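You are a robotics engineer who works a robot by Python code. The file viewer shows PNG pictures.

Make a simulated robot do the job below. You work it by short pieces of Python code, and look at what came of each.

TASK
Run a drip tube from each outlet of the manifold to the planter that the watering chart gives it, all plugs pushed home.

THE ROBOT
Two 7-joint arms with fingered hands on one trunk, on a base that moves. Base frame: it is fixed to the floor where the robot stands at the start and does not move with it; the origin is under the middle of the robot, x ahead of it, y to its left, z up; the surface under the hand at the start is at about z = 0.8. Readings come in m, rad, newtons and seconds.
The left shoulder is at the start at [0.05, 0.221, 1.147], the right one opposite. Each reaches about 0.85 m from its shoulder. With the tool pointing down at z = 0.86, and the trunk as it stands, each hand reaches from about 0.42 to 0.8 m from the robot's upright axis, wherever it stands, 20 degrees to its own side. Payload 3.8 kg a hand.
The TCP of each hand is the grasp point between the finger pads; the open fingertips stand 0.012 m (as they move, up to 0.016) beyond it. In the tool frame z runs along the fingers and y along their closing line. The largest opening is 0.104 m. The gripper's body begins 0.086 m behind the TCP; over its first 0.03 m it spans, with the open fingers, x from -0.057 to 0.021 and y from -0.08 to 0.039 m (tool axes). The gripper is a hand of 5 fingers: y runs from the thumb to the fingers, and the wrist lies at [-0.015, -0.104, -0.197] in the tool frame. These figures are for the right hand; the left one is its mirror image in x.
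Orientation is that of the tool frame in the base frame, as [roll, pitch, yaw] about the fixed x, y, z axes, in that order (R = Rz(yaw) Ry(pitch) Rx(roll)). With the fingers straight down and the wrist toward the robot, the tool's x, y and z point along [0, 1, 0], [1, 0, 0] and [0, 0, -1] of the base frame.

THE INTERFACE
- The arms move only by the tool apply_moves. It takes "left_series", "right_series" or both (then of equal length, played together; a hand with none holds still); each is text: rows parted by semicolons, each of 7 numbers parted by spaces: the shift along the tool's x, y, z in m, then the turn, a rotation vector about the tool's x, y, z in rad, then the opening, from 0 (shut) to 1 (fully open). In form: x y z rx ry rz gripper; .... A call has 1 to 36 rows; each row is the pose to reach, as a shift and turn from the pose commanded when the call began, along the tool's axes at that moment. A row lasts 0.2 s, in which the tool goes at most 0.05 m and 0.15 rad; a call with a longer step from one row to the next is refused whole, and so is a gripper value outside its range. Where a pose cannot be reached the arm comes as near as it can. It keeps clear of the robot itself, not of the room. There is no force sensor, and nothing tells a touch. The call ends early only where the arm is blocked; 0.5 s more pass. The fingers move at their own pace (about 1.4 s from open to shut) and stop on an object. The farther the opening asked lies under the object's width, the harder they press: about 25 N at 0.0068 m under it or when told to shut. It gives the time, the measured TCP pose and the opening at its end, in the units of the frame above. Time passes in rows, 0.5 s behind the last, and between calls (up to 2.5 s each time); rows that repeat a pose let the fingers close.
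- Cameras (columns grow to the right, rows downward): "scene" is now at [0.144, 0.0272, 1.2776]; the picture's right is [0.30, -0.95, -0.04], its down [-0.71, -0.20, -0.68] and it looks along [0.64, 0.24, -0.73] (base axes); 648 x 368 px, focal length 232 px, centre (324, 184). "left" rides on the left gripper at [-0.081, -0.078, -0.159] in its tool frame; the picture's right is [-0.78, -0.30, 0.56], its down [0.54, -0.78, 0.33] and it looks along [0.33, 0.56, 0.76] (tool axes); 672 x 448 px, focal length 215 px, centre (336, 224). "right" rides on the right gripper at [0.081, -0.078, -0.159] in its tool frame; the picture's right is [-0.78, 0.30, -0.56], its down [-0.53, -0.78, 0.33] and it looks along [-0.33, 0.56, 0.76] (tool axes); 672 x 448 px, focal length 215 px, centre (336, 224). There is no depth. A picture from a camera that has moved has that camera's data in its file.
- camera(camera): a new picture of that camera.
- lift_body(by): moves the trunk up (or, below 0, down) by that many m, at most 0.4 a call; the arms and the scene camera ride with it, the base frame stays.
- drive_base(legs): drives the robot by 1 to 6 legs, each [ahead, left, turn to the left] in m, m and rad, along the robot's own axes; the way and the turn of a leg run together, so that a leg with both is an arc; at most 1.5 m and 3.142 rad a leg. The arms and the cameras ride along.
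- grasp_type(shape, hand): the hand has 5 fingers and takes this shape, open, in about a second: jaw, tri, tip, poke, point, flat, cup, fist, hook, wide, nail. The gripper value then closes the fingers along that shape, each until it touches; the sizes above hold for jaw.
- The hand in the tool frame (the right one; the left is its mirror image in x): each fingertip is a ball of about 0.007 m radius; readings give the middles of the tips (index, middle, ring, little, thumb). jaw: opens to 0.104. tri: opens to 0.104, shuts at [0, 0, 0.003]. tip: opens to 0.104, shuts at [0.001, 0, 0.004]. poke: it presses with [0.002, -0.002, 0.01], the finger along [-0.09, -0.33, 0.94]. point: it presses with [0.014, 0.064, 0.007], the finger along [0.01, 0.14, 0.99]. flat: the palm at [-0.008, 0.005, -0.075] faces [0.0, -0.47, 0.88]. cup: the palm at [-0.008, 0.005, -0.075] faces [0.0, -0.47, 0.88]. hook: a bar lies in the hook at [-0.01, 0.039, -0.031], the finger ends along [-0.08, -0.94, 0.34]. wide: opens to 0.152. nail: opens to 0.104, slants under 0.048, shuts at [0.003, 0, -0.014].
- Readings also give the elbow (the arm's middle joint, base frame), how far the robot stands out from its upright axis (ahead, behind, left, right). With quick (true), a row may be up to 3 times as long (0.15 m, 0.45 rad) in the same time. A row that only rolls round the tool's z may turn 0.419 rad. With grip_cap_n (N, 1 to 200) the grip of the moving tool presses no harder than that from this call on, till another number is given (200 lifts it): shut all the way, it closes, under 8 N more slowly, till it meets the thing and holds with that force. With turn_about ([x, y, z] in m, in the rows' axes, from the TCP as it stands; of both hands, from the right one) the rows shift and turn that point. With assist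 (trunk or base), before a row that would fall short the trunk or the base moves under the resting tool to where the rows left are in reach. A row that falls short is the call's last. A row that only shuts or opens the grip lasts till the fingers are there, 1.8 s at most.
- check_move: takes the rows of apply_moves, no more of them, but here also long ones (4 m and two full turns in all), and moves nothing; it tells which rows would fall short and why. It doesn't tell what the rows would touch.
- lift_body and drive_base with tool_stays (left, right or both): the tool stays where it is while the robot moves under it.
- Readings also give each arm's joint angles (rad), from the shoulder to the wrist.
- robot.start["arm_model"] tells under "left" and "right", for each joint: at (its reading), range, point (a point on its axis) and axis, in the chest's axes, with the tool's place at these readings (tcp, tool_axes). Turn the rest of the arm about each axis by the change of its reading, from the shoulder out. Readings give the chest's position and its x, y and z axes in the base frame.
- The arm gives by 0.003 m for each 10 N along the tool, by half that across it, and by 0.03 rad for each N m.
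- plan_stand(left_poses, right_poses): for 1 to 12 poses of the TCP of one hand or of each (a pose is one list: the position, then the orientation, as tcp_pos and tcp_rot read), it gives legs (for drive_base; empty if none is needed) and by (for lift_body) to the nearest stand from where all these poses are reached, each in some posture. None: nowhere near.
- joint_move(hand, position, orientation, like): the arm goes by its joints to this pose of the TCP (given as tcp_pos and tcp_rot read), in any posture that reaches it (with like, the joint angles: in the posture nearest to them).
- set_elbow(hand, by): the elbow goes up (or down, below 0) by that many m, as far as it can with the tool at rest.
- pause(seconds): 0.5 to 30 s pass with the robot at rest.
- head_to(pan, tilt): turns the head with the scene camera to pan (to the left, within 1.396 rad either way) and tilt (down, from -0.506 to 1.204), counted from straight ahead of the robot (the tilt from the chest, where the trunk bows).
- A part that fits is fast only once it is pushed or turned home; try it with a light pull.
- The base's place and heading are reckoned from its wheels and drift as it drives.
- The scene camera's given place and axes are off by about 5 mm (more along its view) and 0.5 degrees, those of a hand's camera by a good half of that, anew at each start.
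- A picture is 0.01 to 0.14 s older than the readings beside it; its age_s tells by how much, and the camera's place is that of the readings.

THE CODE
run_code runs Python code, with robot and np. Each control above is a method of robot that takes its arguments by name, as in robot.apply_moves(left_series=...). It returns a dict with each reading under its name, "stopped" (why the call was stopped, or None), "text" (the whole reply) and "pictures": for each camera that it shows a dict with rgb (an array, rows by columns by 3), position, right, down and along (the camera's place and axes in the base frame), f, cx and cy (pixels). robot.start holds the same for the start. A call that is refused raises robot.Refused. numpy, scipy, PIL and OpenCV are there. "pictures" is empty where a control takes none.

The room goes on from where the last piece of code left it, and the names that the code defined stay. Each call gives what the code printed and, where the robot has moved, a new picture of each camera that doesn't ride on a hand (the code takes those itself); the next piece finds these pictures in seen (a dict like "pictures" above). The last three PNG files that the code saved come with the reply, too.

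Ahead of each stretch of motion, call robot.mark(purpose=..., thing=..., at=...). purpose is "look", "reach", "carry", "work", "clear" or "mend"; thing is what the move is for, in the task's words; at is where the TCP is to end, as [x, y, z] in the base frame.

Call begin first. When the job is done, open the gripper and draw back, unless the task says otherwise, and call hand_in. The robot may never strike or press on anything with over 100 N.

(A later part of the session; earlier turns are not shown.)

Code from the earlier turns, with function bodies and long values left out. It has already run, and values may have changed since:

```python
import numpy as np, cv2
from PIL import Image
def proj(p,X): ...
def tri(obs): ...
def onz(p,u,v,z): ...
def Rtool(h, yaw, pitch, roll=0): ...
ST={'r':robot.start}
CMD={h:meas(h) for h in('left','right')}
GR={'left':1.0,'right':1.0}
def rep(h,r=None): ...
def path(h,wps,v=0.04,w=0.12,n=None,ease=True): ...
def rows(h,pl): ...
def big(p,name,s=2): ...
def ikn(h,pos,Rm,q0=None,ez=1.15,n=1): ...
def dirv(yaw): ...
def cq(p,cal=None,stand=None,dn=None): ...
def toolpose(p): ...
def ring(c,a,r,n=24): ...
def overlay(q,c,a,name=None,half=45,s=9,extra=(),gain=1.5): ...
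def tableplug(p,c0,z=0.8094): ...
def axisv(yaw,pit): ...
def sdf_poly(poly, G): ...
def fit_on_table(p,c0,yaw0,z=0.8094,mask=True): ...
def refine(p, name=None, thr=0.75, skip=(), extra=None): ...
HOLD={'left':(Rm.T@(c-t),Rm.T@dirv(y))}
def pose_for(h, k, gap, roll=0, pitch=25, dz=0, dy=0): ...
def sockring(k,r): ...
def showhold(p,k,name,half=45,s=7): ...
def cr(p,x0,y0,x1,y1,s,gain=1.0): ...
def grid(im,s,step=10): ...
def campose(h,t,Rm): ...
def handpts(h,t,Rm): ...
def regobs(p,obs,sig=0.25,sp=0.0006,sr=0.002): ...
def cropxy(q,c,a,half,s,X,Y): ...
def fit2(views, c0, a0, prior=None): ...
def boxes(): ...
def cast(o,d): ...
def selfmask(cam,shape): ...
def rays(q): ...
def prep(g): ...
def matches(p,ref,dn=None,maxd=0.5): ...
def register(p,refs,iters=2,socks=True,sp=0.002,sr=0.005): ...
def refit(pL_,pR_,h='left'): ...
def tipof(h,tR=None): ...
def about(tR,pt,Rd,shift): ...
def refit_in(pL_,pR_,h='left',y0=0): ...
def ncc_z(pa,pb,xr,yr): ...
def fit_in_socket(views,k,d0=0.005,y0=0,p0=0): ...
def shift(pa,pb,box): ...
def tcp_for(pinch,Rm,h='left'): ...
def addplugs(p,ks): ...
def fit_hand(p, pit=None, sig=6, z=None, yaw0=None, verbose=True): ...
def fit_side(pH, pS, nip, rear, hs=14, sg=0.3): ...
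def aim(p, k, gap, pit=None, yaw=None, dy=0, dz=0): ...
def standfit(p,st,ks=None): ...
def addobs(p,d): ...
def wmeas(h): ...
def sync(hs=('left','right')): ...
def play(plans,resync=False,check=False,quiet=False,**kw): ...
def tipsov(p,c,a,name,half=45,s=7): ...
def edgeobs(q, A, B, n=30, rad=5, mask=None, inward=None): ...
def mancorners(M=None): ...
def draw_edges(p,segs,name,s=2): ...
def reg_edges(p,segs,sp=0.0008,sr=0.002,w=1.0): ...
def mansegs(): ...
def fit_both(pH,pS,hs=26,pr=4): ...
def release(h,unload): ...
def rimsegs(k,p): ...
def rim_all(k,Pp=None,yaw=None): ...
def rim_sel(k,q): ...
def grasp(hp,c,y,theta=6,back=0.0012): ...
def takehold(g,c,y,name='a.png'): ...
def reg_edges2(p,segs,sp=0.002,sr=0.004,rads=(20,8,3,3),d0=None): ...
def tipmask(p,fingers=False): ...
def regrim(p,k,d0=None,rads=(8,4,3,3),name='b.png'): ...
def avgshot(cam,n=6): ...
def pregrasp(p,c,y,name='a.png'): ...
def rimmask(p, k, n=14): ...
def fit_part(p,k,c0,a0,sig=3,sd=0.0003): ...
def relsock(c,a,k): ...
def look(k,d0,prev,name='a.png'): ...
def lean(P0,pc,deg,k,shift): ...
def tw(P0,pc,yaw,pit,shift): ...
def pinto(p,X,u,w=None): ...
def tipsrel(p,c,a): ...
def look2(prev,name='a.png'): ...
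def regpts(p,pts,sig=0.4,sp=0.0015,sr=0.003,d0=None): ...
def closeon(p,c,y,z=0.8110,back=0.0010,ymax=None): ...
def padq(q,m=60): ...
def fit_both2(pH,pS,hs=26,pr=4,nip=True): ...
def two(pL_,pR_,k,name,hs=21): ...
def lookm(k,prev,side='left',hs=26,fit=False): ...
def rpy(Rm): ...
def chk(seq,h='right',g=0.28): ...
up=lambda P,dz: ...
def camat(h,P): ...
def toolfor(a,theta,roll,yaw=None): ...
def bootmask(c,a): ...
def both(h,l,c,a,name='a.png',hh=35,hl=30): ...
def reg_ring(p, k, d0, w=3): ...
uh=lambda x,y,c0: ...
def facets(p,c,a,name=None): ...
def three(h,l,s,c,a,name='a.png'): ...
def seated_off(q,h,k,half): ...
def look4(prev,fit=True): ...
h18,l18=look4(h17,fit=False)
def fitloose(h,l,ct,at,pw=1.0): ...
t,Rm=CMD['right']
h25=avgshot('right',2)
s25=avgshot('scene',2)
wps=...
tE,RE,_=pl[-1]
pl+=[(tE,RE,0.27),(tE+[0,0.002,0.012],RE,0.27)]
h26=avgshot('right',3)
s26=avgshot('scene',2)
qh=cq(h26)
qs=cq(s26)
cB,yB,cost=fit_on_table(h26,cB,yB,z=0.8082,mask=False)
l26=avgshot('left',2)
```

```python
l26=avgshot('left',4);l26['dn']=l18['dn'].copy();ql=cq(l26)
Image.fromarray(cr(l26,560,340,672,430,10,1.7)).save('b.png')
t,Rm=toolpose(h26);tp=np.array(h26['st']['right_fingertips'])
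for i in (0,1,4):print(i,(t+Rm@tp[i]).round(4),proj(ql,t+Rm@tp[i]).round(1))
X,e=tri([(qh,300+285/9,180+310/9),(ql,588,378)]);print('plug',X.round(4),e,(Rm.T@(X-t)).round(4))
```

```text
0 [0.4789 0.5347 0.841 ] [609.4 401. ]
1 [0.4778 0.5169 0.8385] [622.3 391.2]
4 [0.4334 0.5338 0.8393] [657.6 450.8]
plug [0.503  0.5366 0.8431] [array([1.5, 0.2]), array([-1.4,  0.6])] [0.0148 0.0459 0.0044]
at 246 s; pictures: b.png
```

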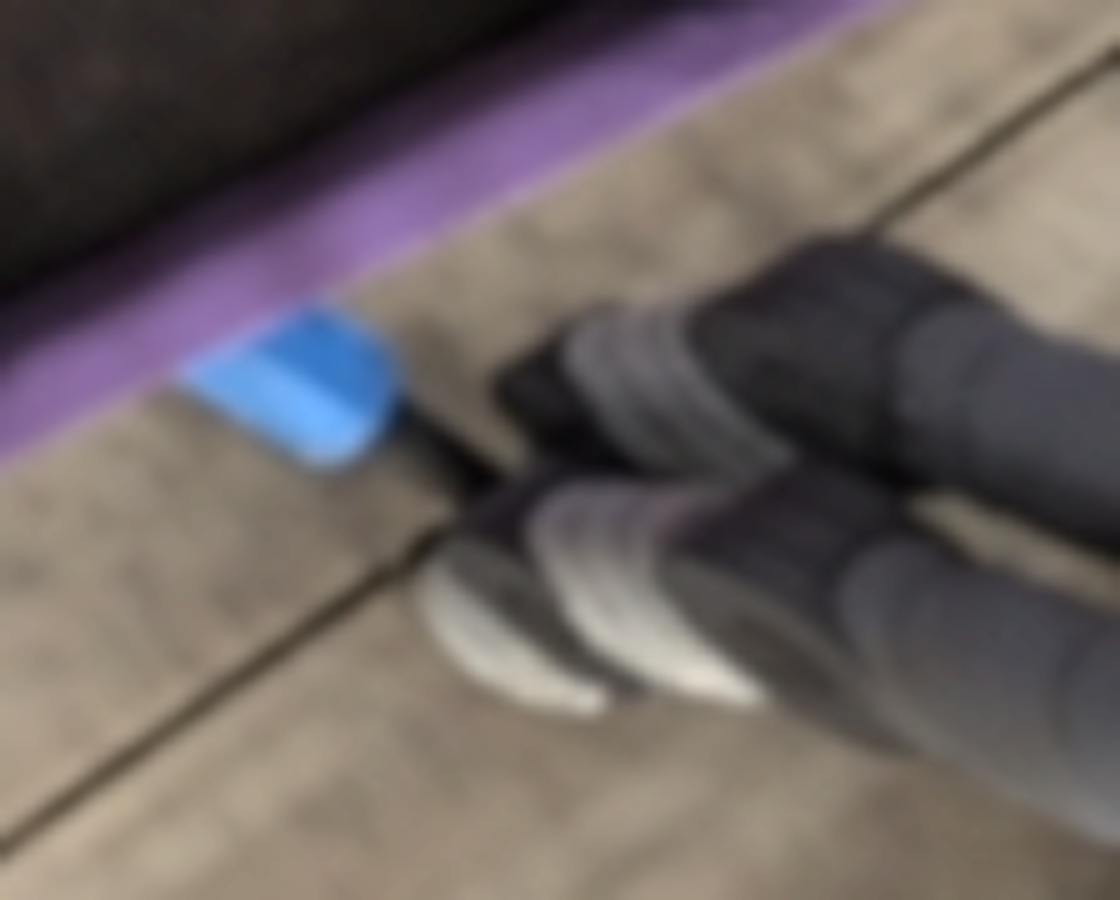

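```python
CMD['right']=toolpose(h26)
Rg=Rtool('right',88,6,12);N_=np.array([0.437,0.553,0.8115])
def tcp_for(g,Rm): return N_-Rm@[0,0.007+0.052*g,0.004]
R1=Rtool('right',86,8,6)
wps=[(tcp_for(0.27,R1)+[0,0,0.002],R1,0.27),(tcp_for(0.55,Rg),Rg,0.55),(tcp_for(0.85,Rg),Rg,0.85),(tcp_for(0.85,Rg)+[0.004,0,0.035],Rg,0.85)]
pl=path('right',wps,v=0.010,w=0.08)
print(len(pl),robot.check_move(right_series=rows('right',pl))['text']);print([ikn('right',w[0],w[1],ez=1.19)[3].round(3) for w in wps])
```

```text
14 every row is in reach
right fingertips at the last pose, as now bent (base frame): [[0.415, 0.568, 0.855], [0.415, 0.551, 0.854], [0.398, 0.53, 0.915], [0.397, 0.518, 0.921], [0.373, 0.562, 0.865]]
[array([0.33 , 0.517, 1.023]), array([0.34 , 0.52 , 1.035]), array([0.325, 0.521, 1.038]), array([0.329, 0.521, 1.073])]
at 246 s; pictures: scene
```

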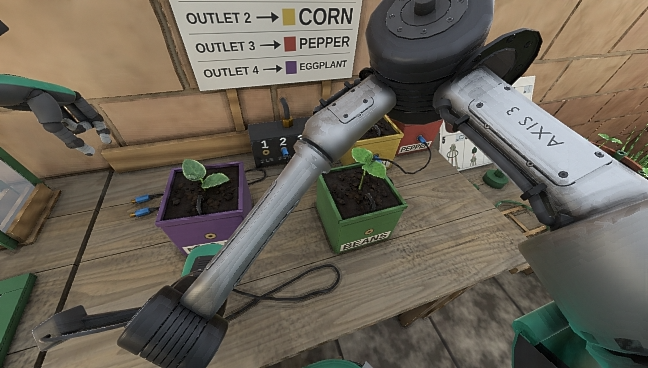

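```python
robot.mark(purpose="mend",thing="plug of the front tube, laid on the table",at=list(wps[-1][0]))
play({'right':pl})
h27=avgshot('right',2);h27=avgshot('right',3);s27=avgshot('scene',2);big(h27,'a.png');l27=avgshot('left',2);big(l27,'b.png')
```

```text
right 14 rows; err mm [-0.7  1.1  2.9] deg [ 0.2  -0.12 -0.09]
right t 249.4 stopped None pos [0.3943 0.5608 0.8639] gap 0.0891 elbow [0.4545, 0.2399, 1.1862] q [1.876, 0.03, -1.873, 2.124, -2.011, 1.41, -0.873]
   tips [[0.0079, 0.0521, 0.0041], [-0.0089, 0.0506, 0.0042], [-0.025, -0.007, -0.0556], [-0.0363, -0.0091, -0.0614], [0.0, -0.0514, 0.0034]] chest [0.1244, 0.4423, 1.1525] base [0.1126, 0.4406, 0.006]
at 250 s; pictures: scene, a.png, b.png
```

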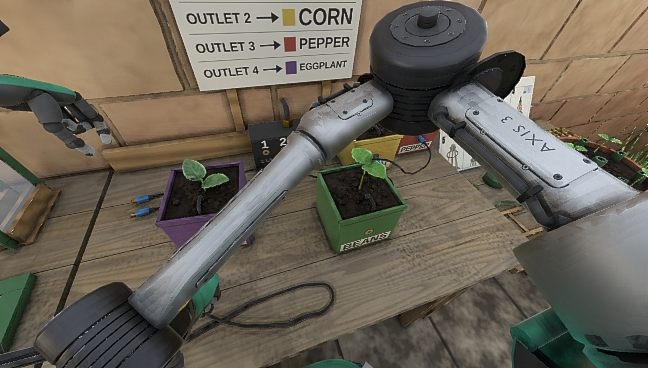

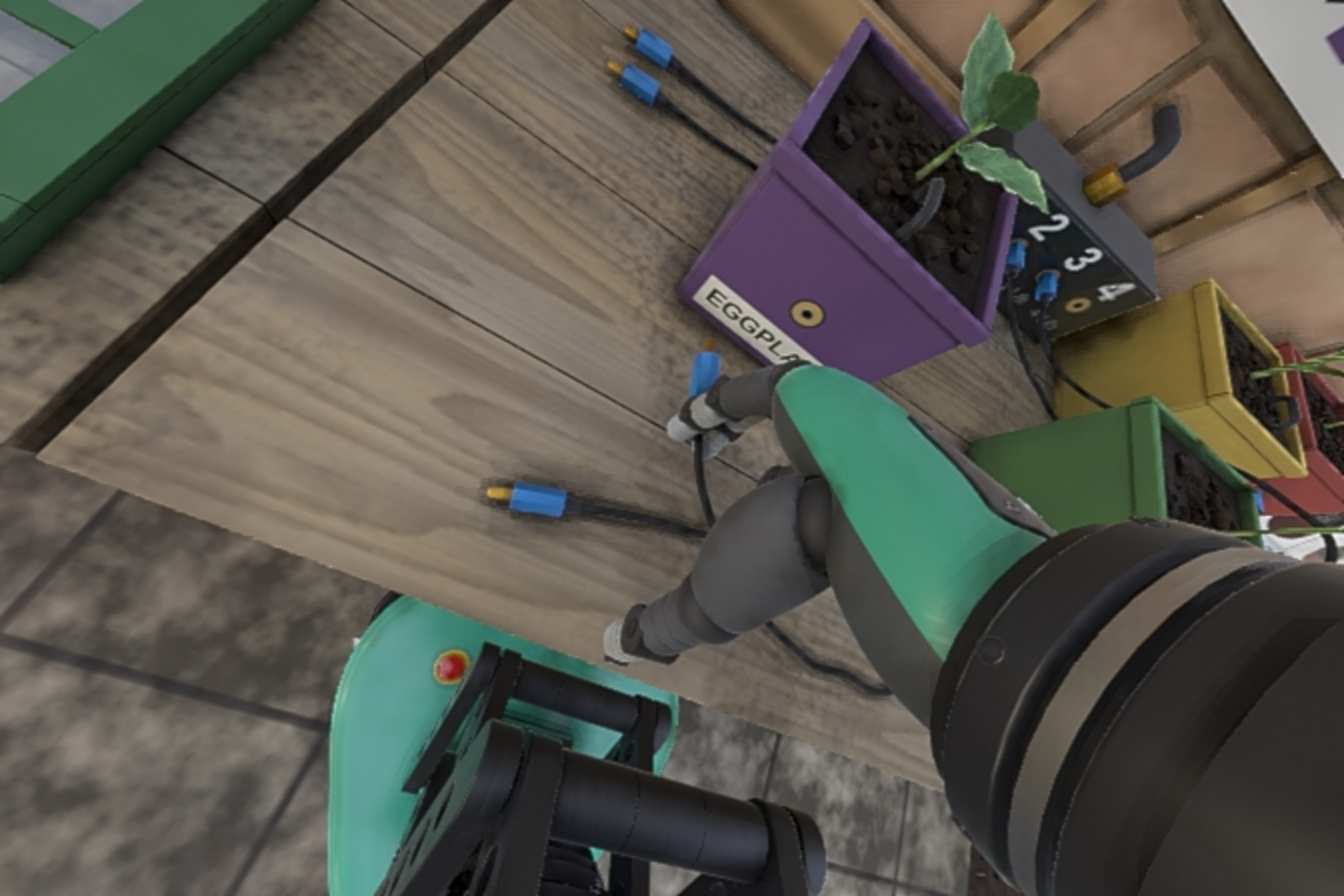

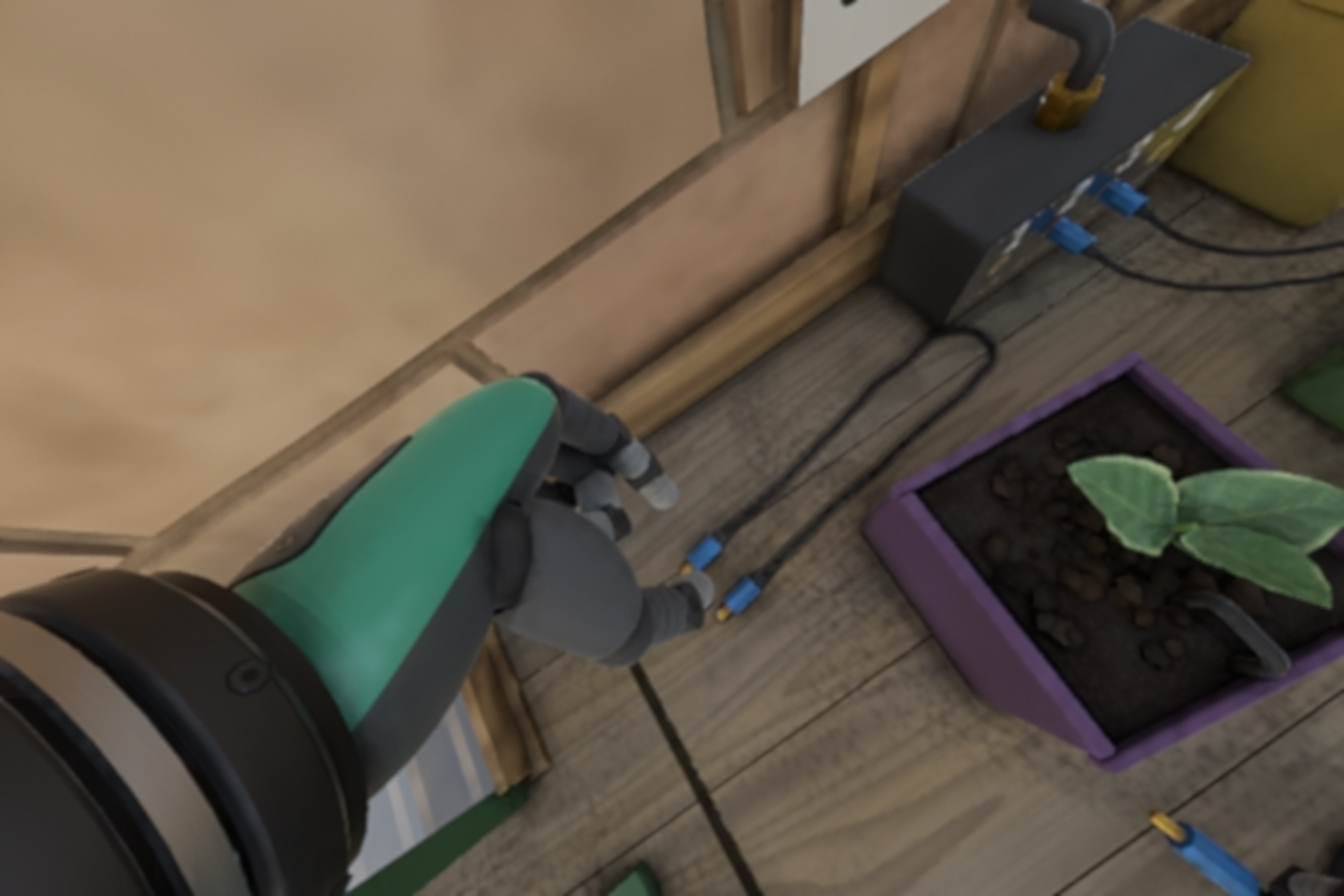

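```python
Rg=Rtool('right',112,5,14);N_=np.array([0.428,0.552,0.817]);tg=tcp_for(0.85,Rg);print(tg,ikn('right',tg,Rg,ez=1.19)[3].round(3))
robot.mark(purpose="mend",thing="front tube, caught between two fingers",at=list(tg))
play({'right':path('right',[(tg,Rg,0.85)],v=0.012,w=0.1)},check=True,quiet=True)
h28=avgshot('right',2)
r=robot.grasp_type(shape='point',hand='right');ST['r']=r;GR['right']=1.0;rep('right')
h29=avgshot('right',2);h29=avgshot('right',2);big(h28,'b.png');big(h29,'a.png')
```

```text
[0.38296271 0.53342775 0.83325281] [0.345 0.483 1.048]
right 7 rows; err mm [ 0.8 -0.5  2.8] deg [0.08 0.17 0.07]
right t 253.3 stopped None pos [0.3868 0.5388 0.8359] gap 0.0001 elbow [0.4577, 0.2049, 1.1856] q [1.878, 0.147, -1.984, 2.189, -2.11, 1.155, -1.271]
   tips [[0.0146, 0.0656, -0.002], [-0.0098, -0.007, -0.0546], [-0.0248, -0.0109, -0.0563], [-0.0379, -0.0107, -0.0633], [0.0176, 0.0341, -0.0274]] chest [0.1243, 0.4422, 1.1525] base [0.1126, 0.4406, 0.006]
at 253 s; pictures: scene, b.png, a.png
```

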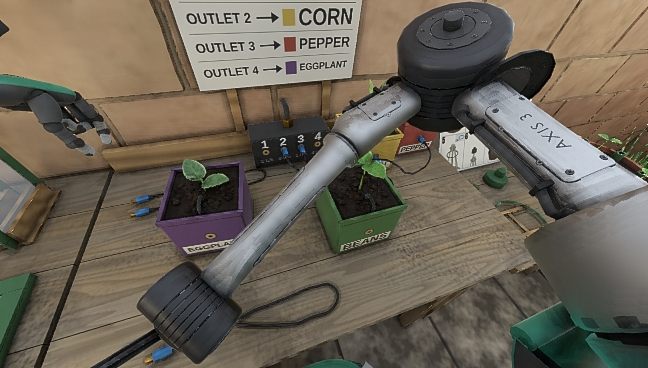

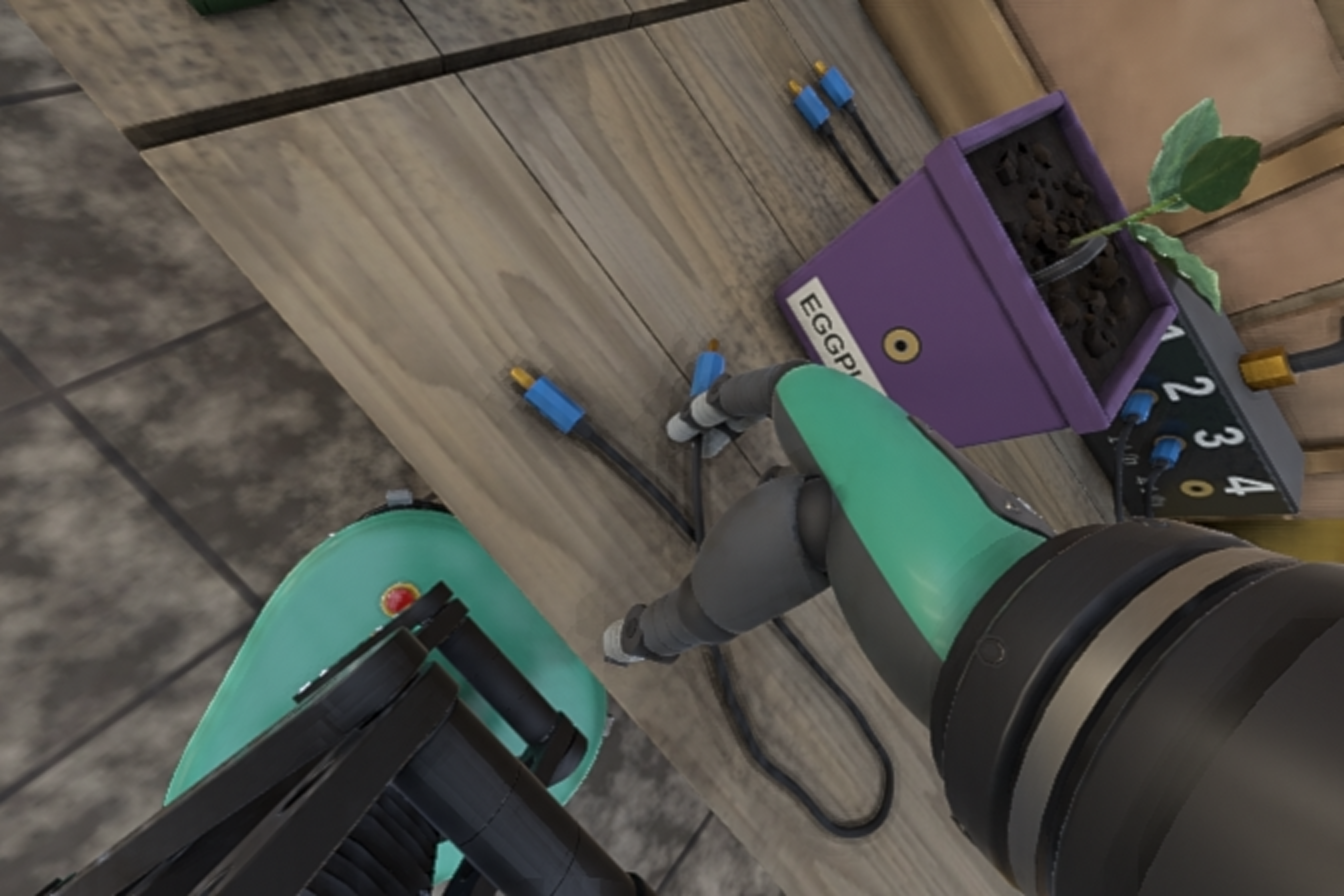

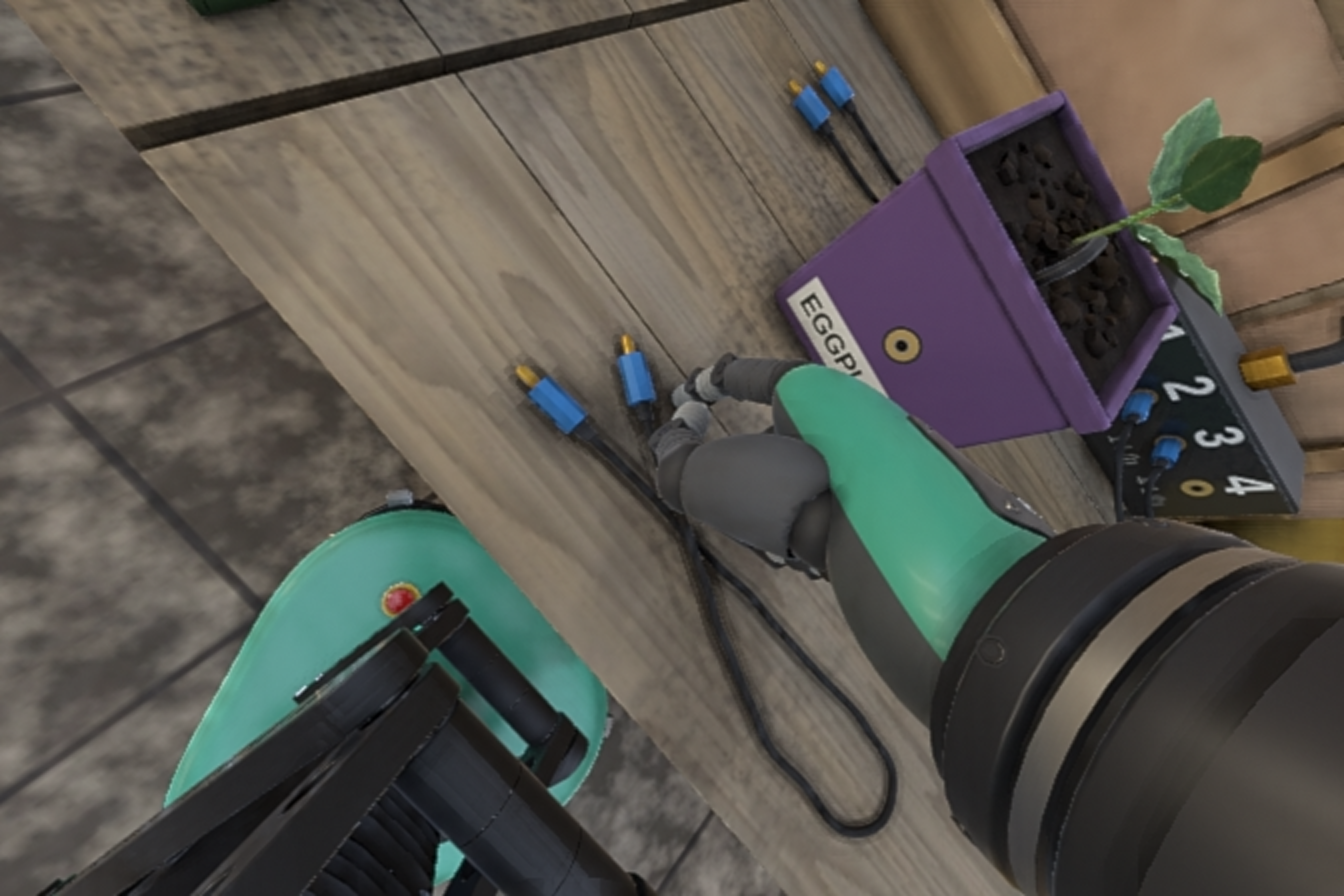

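```python
h29=avgshot('right',3);refine(h29);qh=cq(h29)
cA,yA,l=tableplug(h29,onz(qh,635/2,378/2,0.8082),z=0.8082);cA,yA,cost=fit_on_table(h29,cA,yA,z=0.8082,mask=False);print('A1',cA.round(4),yA,cost)
cB,yB,l=tableplug(h29,onz(qh,555/2,405/2,0.8082),z=0.8082);cB,yB,cost=fit_on_table(h29,cB,yB,z=0.8082,mask=False);print('A2',cB.round(4),yB,cost)
Image.fromarray(np.vstack([overlay(qh,cA,dirv(yA),half=30,s=10),overlay(qh,cB,dirv(yB),half=30,s=10)])).save('a.png')
Image.fromarray(np.vstack([facets(h29,cA,dirv(yA)),facets(h29,cB,dirv(yB))])).save('c.png')
Rg=Rtool('right',yA,3,-2);pin=cA-dirv(yA)*0.001;pin[2]=0.8148
print(chk([(pin+[0,0,0.05],Rg),(pin,Rg)]),ikn('right',pin,Rg,ez=1.17))
```

```text
reg ['o4', 'egg'] dn [ 0.2 -0.4 -0.3  0.7  2.4  0.1] res px [ 0.02  0.04  0.03 -0.09]
A1 [0.4297 0.5938 0.8082] 65.06346947430507 75.70556716449519
A2 [0.3869 0.606  0.8082] 97.8590286368646 12.650192632718289
view dir deg left of up 23.8 w is right
view dir deg left of up 18.0 w is right
every row is in reach
right fingertips at the last pose, as now bent (base frame): [[0.497, 0.584, 0.822], [0.419, 0.591, 0.871], [0.409, 0.579, 0.872], [0.404, 0.567, 0.877], [0.47, 0.6, 0.846]] (array([ 1.83267727, -0.35646387, -2.02657882,  1.73843581, -1.95601622,
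        1.61256522, -0.51965472]), np.float64(6.2016907594062526e-06), array([0.42839111, 0.35029251, 1.16595261]), array([0.31772071, 0.61668008, 1.00723941]))
at 253 s; pictures: scene, a.png, c.png
```

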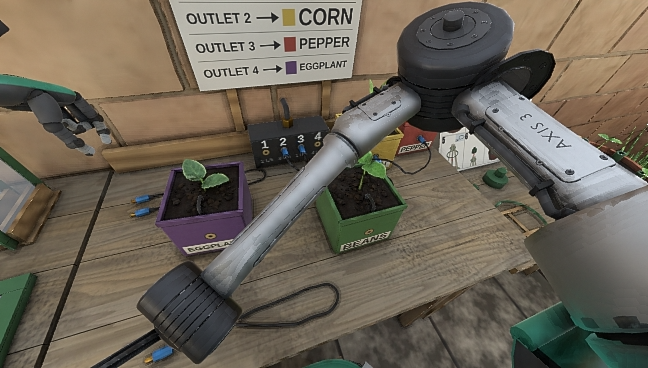

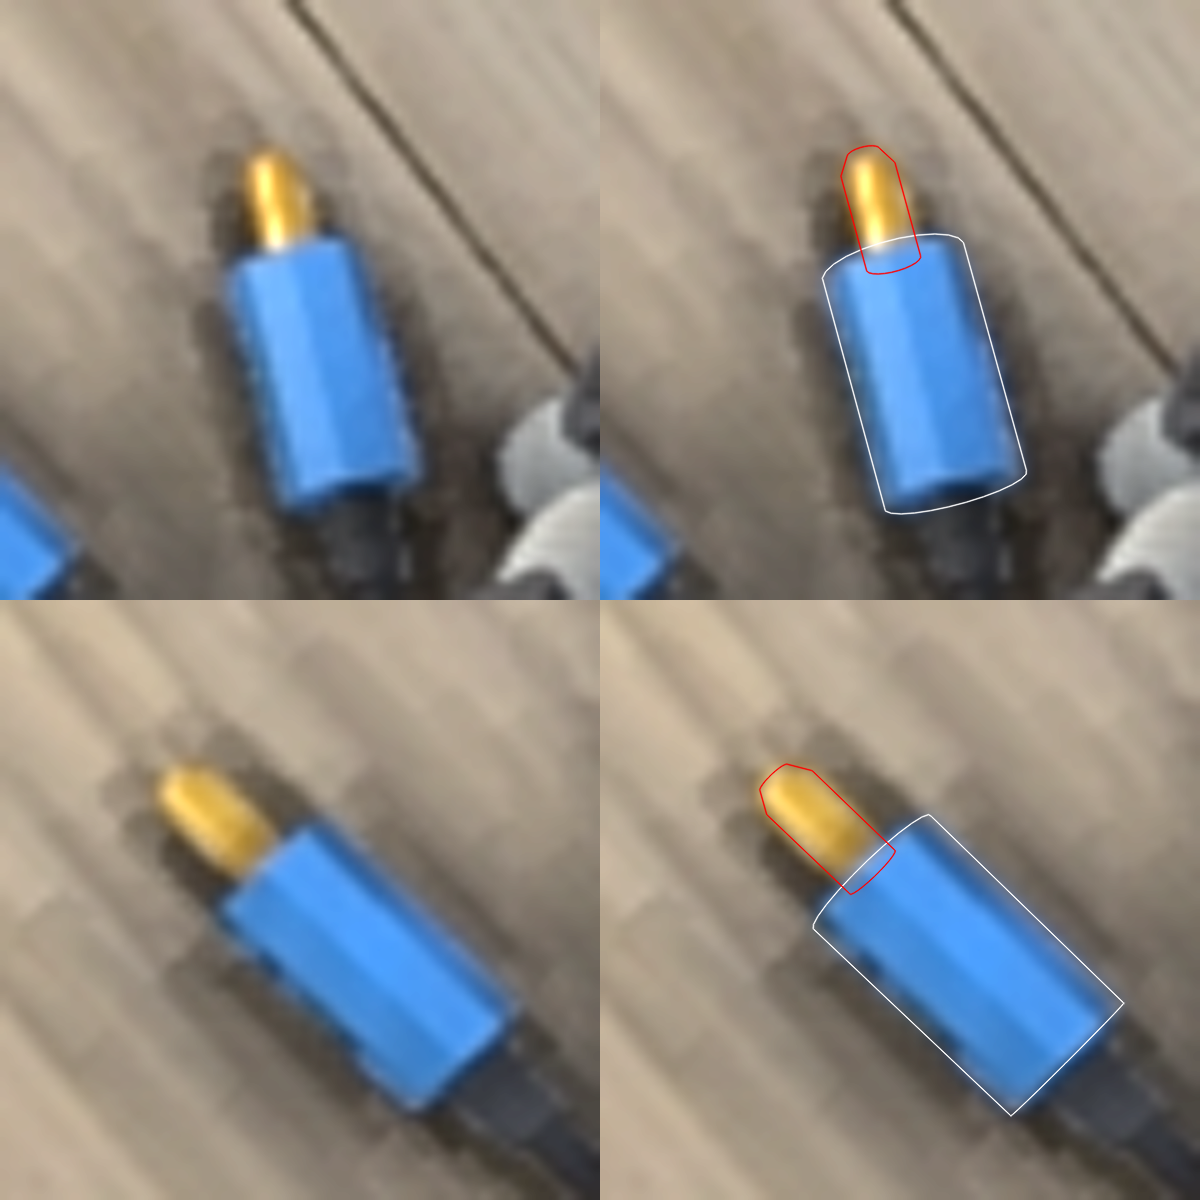

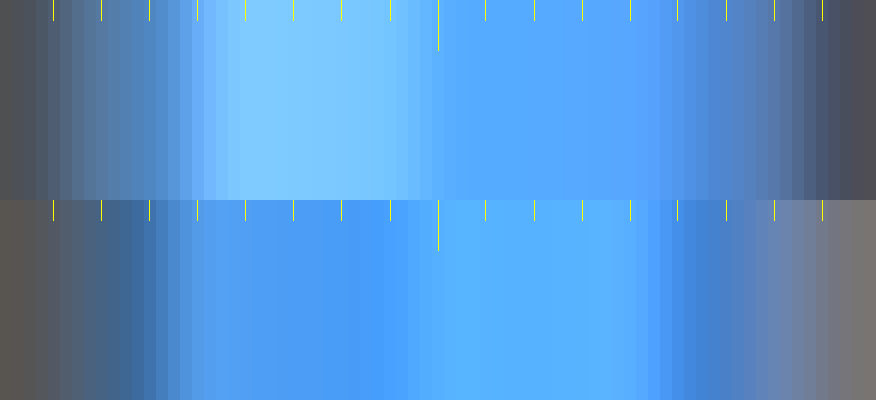

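```python
CMD['right']=toolpose(h29);t,Rm=CMD['right']
robot.mark(purpose="reach",thing="plug of the front tube",at=list(pin))
play({'right':path('right',[(t+[0.008,0.01,0.025],Rtool('right',102,5,10),1.0),(pin+[0,0,0.04],Rg,1.0)],v=0.02,w=0.13)},check=True,quiet=True)
r=robot.grasp_type(shape='tri',hand='right');ST['r']=r;GR['right']=1.0
t,Rm=CMD['right']
pl=[(t,Rm,0.25)]+[(a_,b_,0.25) for a_,b_,c_ in path('right',[(pin,Rg,0.25)],v=0.012)]
play({'right':pl},check=True)
a2=avgshot('right',2);a2=avgshot('right',3);refine(a2);c,y=pregrasp(a2,cA,yA)
```

```text
right 9 rows; err mm [-0.6 -1.3  0.1] deg [-0.25  0.33  0.02]
right 7 rows; err mm [-0.1 -0.3 -0.3] deg [-0.35  0.37  0.02]
right t 259.7 stopped None pos [0.4324 0.5979 0.8145] gap 0.0255 elbow [0.4263, 0.3135, 1.0425] q [1.356, -0.213, -1.778, 1.705, -2.438, 1.965, -0.799]
   tips [[0.0081, 0.0199, 0.0042], [-0.0084, 0.0202, 0.0033], [-0.0248, -0.0067, -0.0551], [-0.0376, -0.0094, -0.0622], [-0.0003, -0.0209, 0.0032]] chest [0.1252, 0.4418, 1.1512] base [0.1126, 0.4406, 0.006]
reg ['egg'] dn [ 0.3  0.3  0.  -0.7  0.7  0.4] res px [0.05 0.05]
tcp [0.4277 0.5946 0.8153] read [0.4324, 0.5979, 0.8145] plug [0.4285 0.5934 0.8082] 64.3 18.7 rel (fwd,left) -0.8 -1.3 tool yaw 65.3 tips z [np.float64(0.8121), np.float64(0.8122), np.float64(0.8114)]
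crop origin [278 212]
at 260 s; pictures: scene, a.png
```

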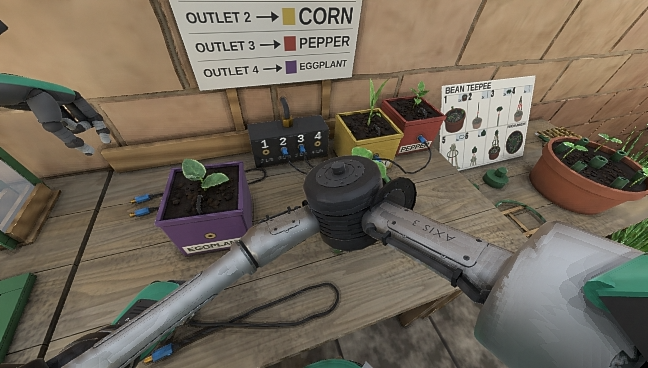

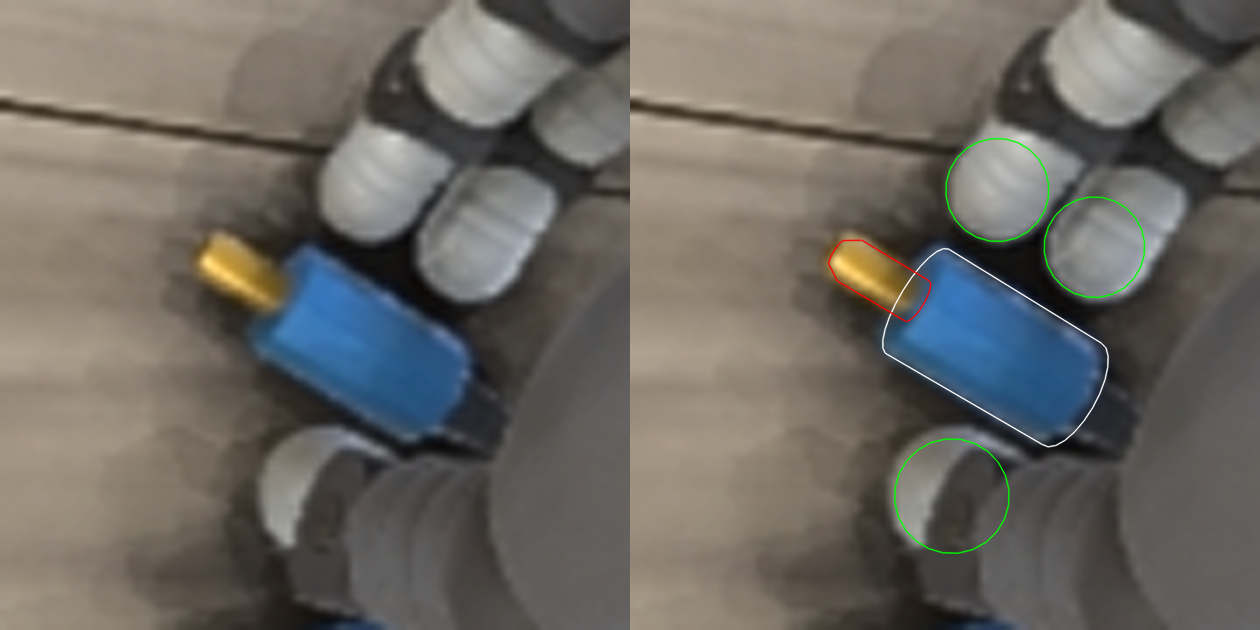

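```python
r=robot.set_elbow(hand='right',by=0.11);ST['r']=r;rep('right')
a2=avgshot('right',2);a2=avgshot('right',3);refine(a2);c,y=pregrasp(a2,c,y)
```

```text
right t 260.9 stopped None pos [0.4324 0.5982 0.8148] gap 0.0251 elbow [0.4323, 0.3471, 1.1555] q [1.796, -0.354, -2.0, 1.71, -1.983, 1.648, -0.553]
   tips [[0.0081, 0.0199, 0.0042], [-0.0084, 0.0202, 0.0033], [-0.0248, -0.0067, -0.0551], [-0.0376, -0.0094, -0.0622], [-0.0003, -0.0209, 0.0032]] chest [0.1265, 0.4421, 1.1498] base [0.1126, 0.4407, 0.006]
reg ['egg'] dn [ 0.5 -0.3 -0.2  1.   1.6  0.1] res px [ 0.08 -0.05]
tcp [0.428  0.595  0.8154] read [0.4324, 0.5982, 0.8148] plug [0.4286 0.5935 0.8082] 64.5 20.0 rel (fwd,left) -1.0 -1.3 tool yaw 65.2 tips z [np.float64(0.8123), np.float64(0.8124), np.float64(0.8114)]
crop origin [278 212]
at 261 s; pictures: scene, a.png
```

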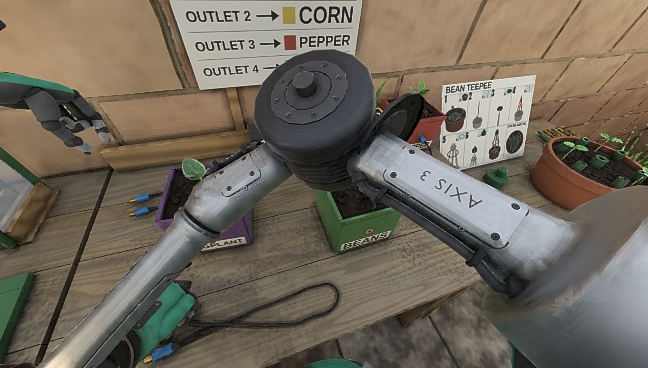

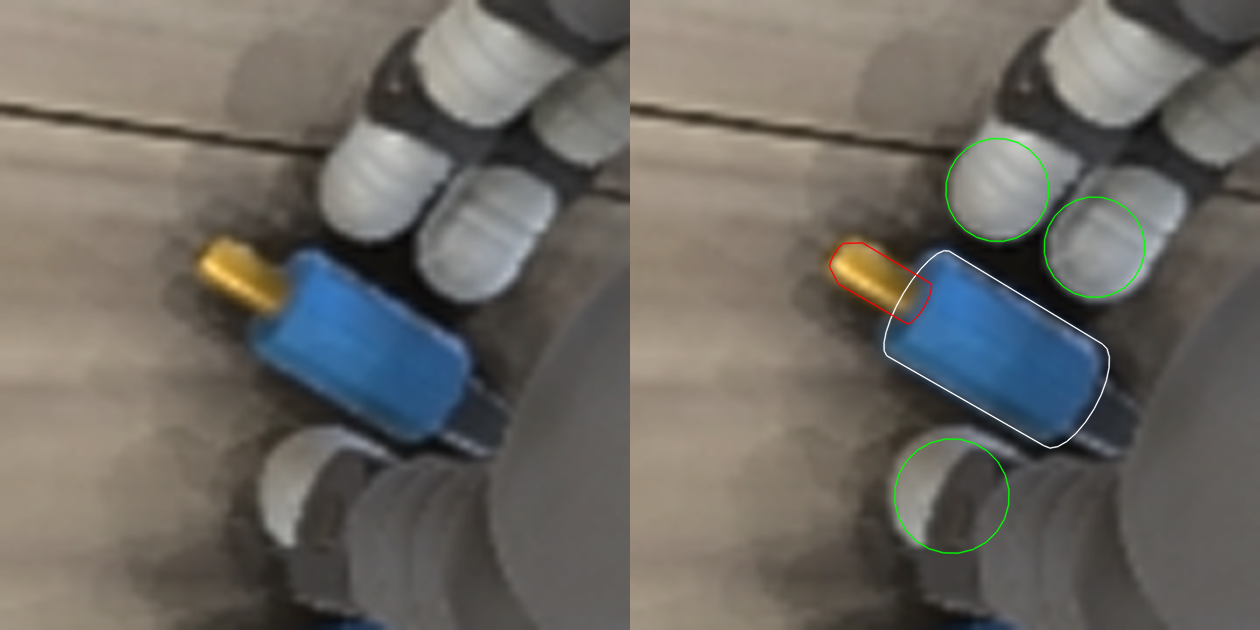

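```python
def closeon2(p,c,y,z=0.8100,back=0.0008,cap=12,th=3,ro=-2):
    CMD['right']=toolpose(p);Rg=Rtool('right',y,th,ro)
    pin=c-back*dirv(y);pin[2]=z
    play({'right':[(pin+[0,0,0.003],Rg,0.17),(pin+[0,0,0.0008],Rg,0.17),(pin,Rg,0.17),(pin,Rg,0.0)]},check=True,grip_cap_n=cap)
    g=avgshot('right',2);g=avgshot('right',3);g['dn']=p['dn'].copy();return g
g2=closeon2(a2,c,y);refine(g2);c2,y2=pregrasp(g2,c,y)
```

```text
right 4 rows; err mm [ 0.2 -2.4  0.9] deg [-0.14  0.41  0.18]
right t 262.5 stopped None pos [0.4317 0.5958 0.8109] gap 0.0168 elbow [0.4364, 0.3377, 1.1293] q [1.707, -0.314, -1.967, 1.716, -2.065, 1.716, -0.578]
   tips [[0.0084, 0.013, 0.0028], [-0.0084, 0.0126, 0.0025], [-0.0249, -0.0066, -0.0644], [-0.0359, -0.0074, -0.0695], [0.0011, -0.0118, 0.0004]] chest [0.1247, 0.4416, 1.15] base [0.1126, 0.4406, 0.006]
reg ['egg'] dn [ 0.8 -0.6 -0.4  1.9  2.3  0.1] res px [ 0.1  -0.09]
tcp [0.4277 0.5912 0.8108] read [0.4317, 0.5958, 0.8109] plug [0.4289 0.5923 0.8082] 62.2 20.0 rel (fwd,left) 1.6 -0.6 tool yaw 64.8 tips z [np.float64(0.8089), np.float64(0.8083), np.float64(0.8101)]
crop origin [278 210]
at 262 s; pictures: scene, a.png
```

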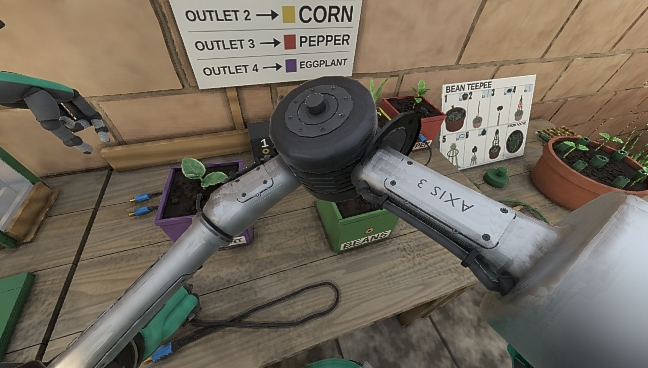

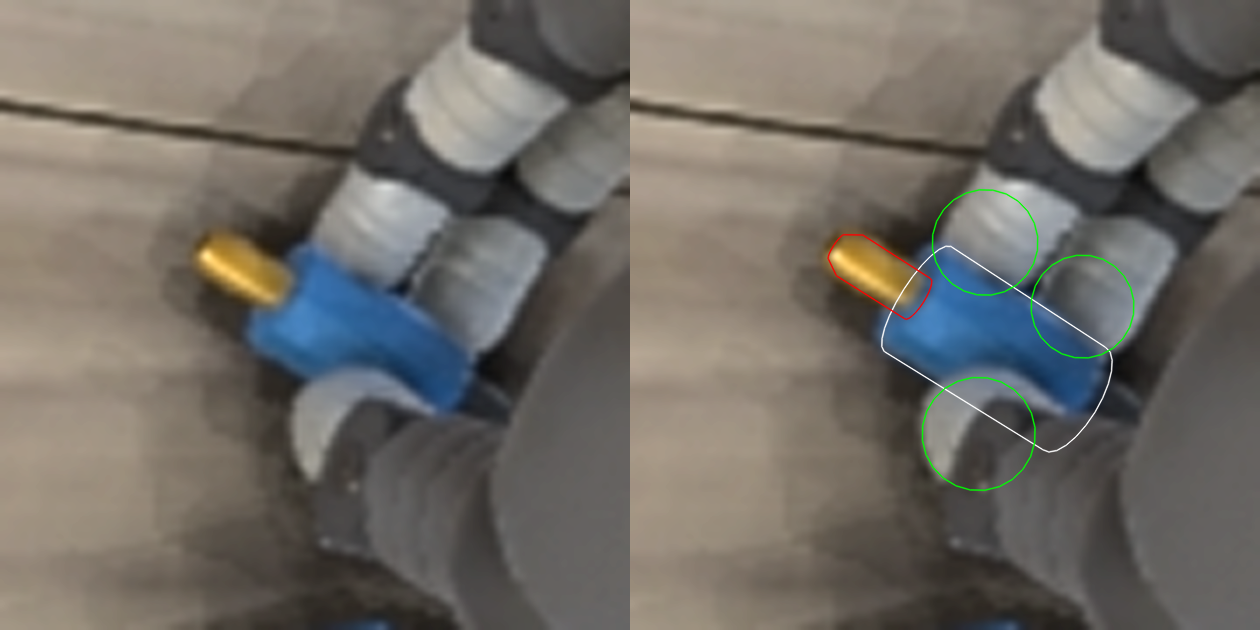

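```python
t,Rm=toolpose(g2);CMD['right']=(t+[0,0,-0.0009],Rm)
HOLD['right']=(Rm.T@(c2-t)+[0,0,0.0005],Rm.T@dirv(y2));print(HOLD['right'])
robot.mark(purpose="carry",thing="plug of the front tube to outlet 4",at=[0.735,0.227,0.86])
wps=[(t+[0.001,-0.003,0.035],Rm,0),(np.array([0.455,0.52,0.94]),Rtool('right',55,6,0),0),(np.array([0.51,0.405,0.99]),Rtool('right',30,10,2),0)]
play({'right':path('right',wps,v=0.028,w=0.11)},check=True)
k1=avgshot('right',2);k1=avgshot('right',2);s_=avgshot('scene',2);big(k1,'a.png')
Image.fromarray(np.hstack([cr(a_,295,225,365,290,9,1.4) for a_ in (g2,k1)])).save('c.png')
```

```text
(array([0.00142449, 0.00056339, 0.00321517]), array([0.99779349, 0.04304795, 0.05054728]))
right 13 rows; err mm [ 1.7 -0.8 -1.2] deg [ 0.37  0.17 -0.2 ]
right t 265.6 stopped None pos [0.5148 0.4095 0.9888] gap 0.0164 elbow [0.4191, 0.1526, 1.2787] q [2.231, 0.342, -1.855, 2.107, -1.576, 1.747, -0.36]
   tips [[0.0084, 0.013, 0.0028], [-0.0084, 0.0126, 0.0025], [-0.0249, -0.0037, -0.0655], [-0.038, -0.0056, -0.0699], [0.0002, -0.011, 0.0007]] chest [0.1252, 0.4417, 1.1496] base [0.1126, 0.4406, 0.006]
at 266 s; pictures: scene, a.png, c.png
```

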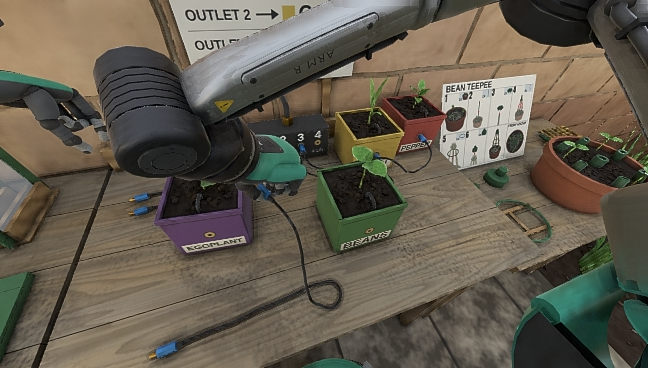

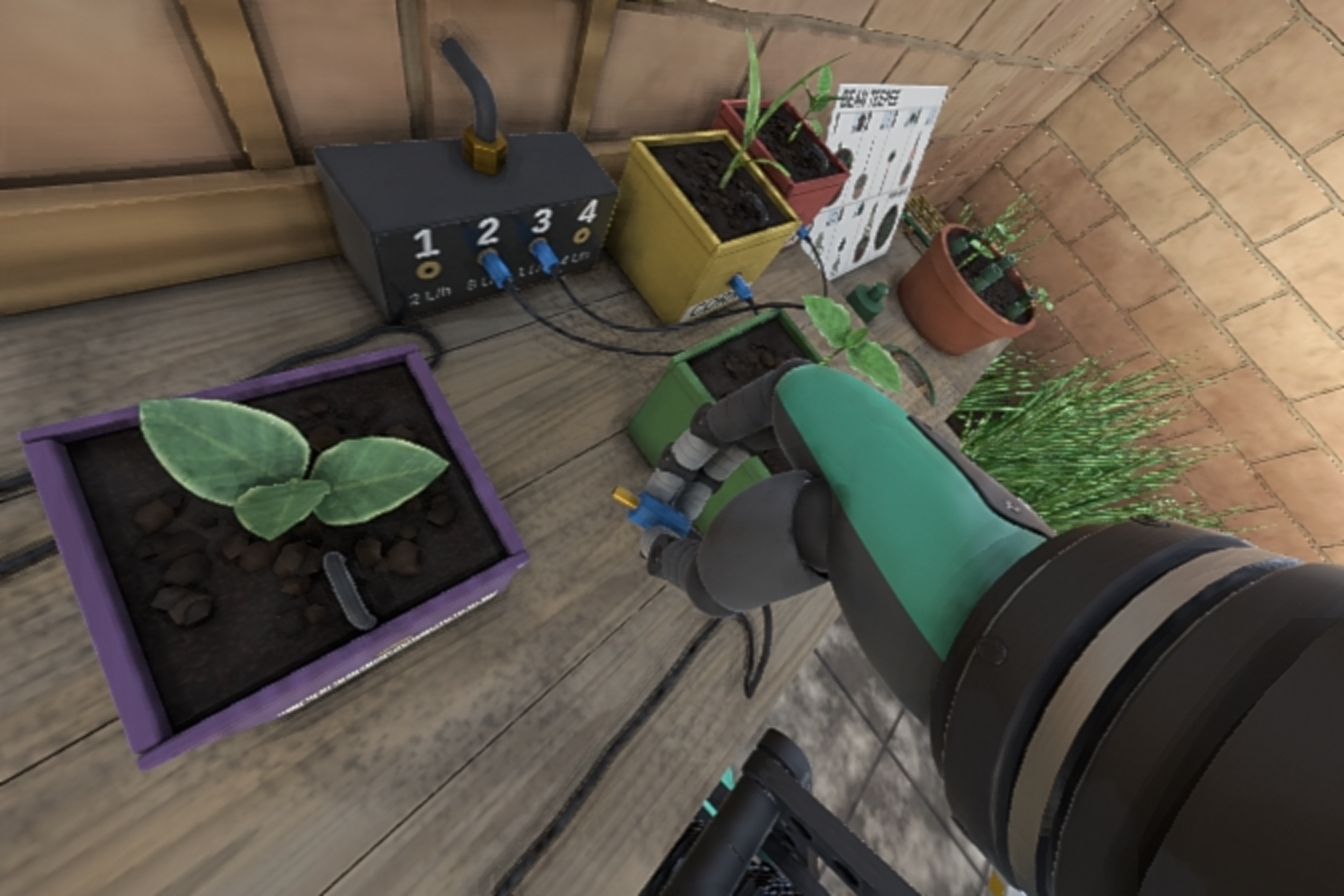

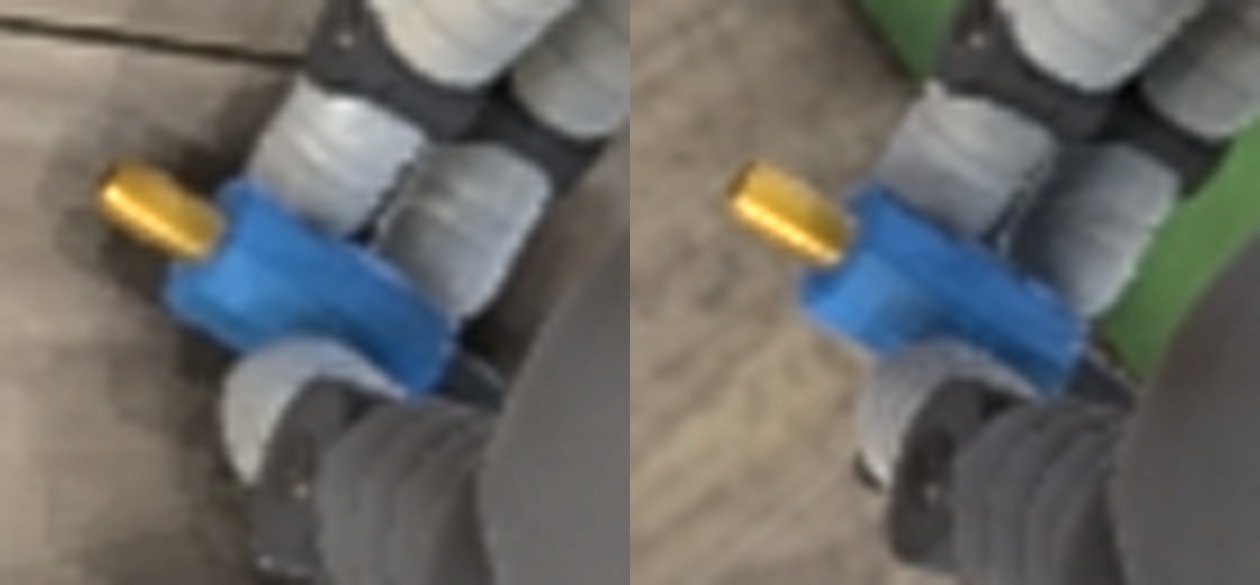

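```python
k1=avgshot('right',4);sk1=avgshot('scene',6);refine(k1);refine(sk1)
H0=HOLD['right'];t,Rm=toolpose(k1);c0=t+Rm@H0[0];a0=Rm@H0[1]
qs=cq(sk1);tp=np.array(k1['st']['right_fingertips']);v=qs['position']-c0;v/=np.linalg.norm(v)
fit_hand(k1)
c0=t+Rm@HOLD['right'][0];a0=Rm@HOLD['right'][1]
Image.fromarray(np.vstack([overlay(cq(k1),c0,a0,half=30,s=10),overlay(qs,c0,a0,half=15,s=20,extra=[(ring(t+Rm@tp[i],v,0.0065),(0,255,0)) for i in(0,1,4)])])).save('a.png')
```

```text
reg ['o1', 'o4'] dn [ 0.2 -0.1  0.   0.8  1.2  0.1] res px [ 0.03  0.09  0.03 -0.15]
reg ['o4', 'beans', 'egg'] dn [ 0.  -0.   0.1  0.2 -0.1 -0.6] res px [-0.13  0.02  0.03 -0.01  0.07 -0.01]
hold [0.0011 0.0005 0.0031] [0.988 0.077 0.134] cost 20.7
at 266 s; pictures: a.png
```

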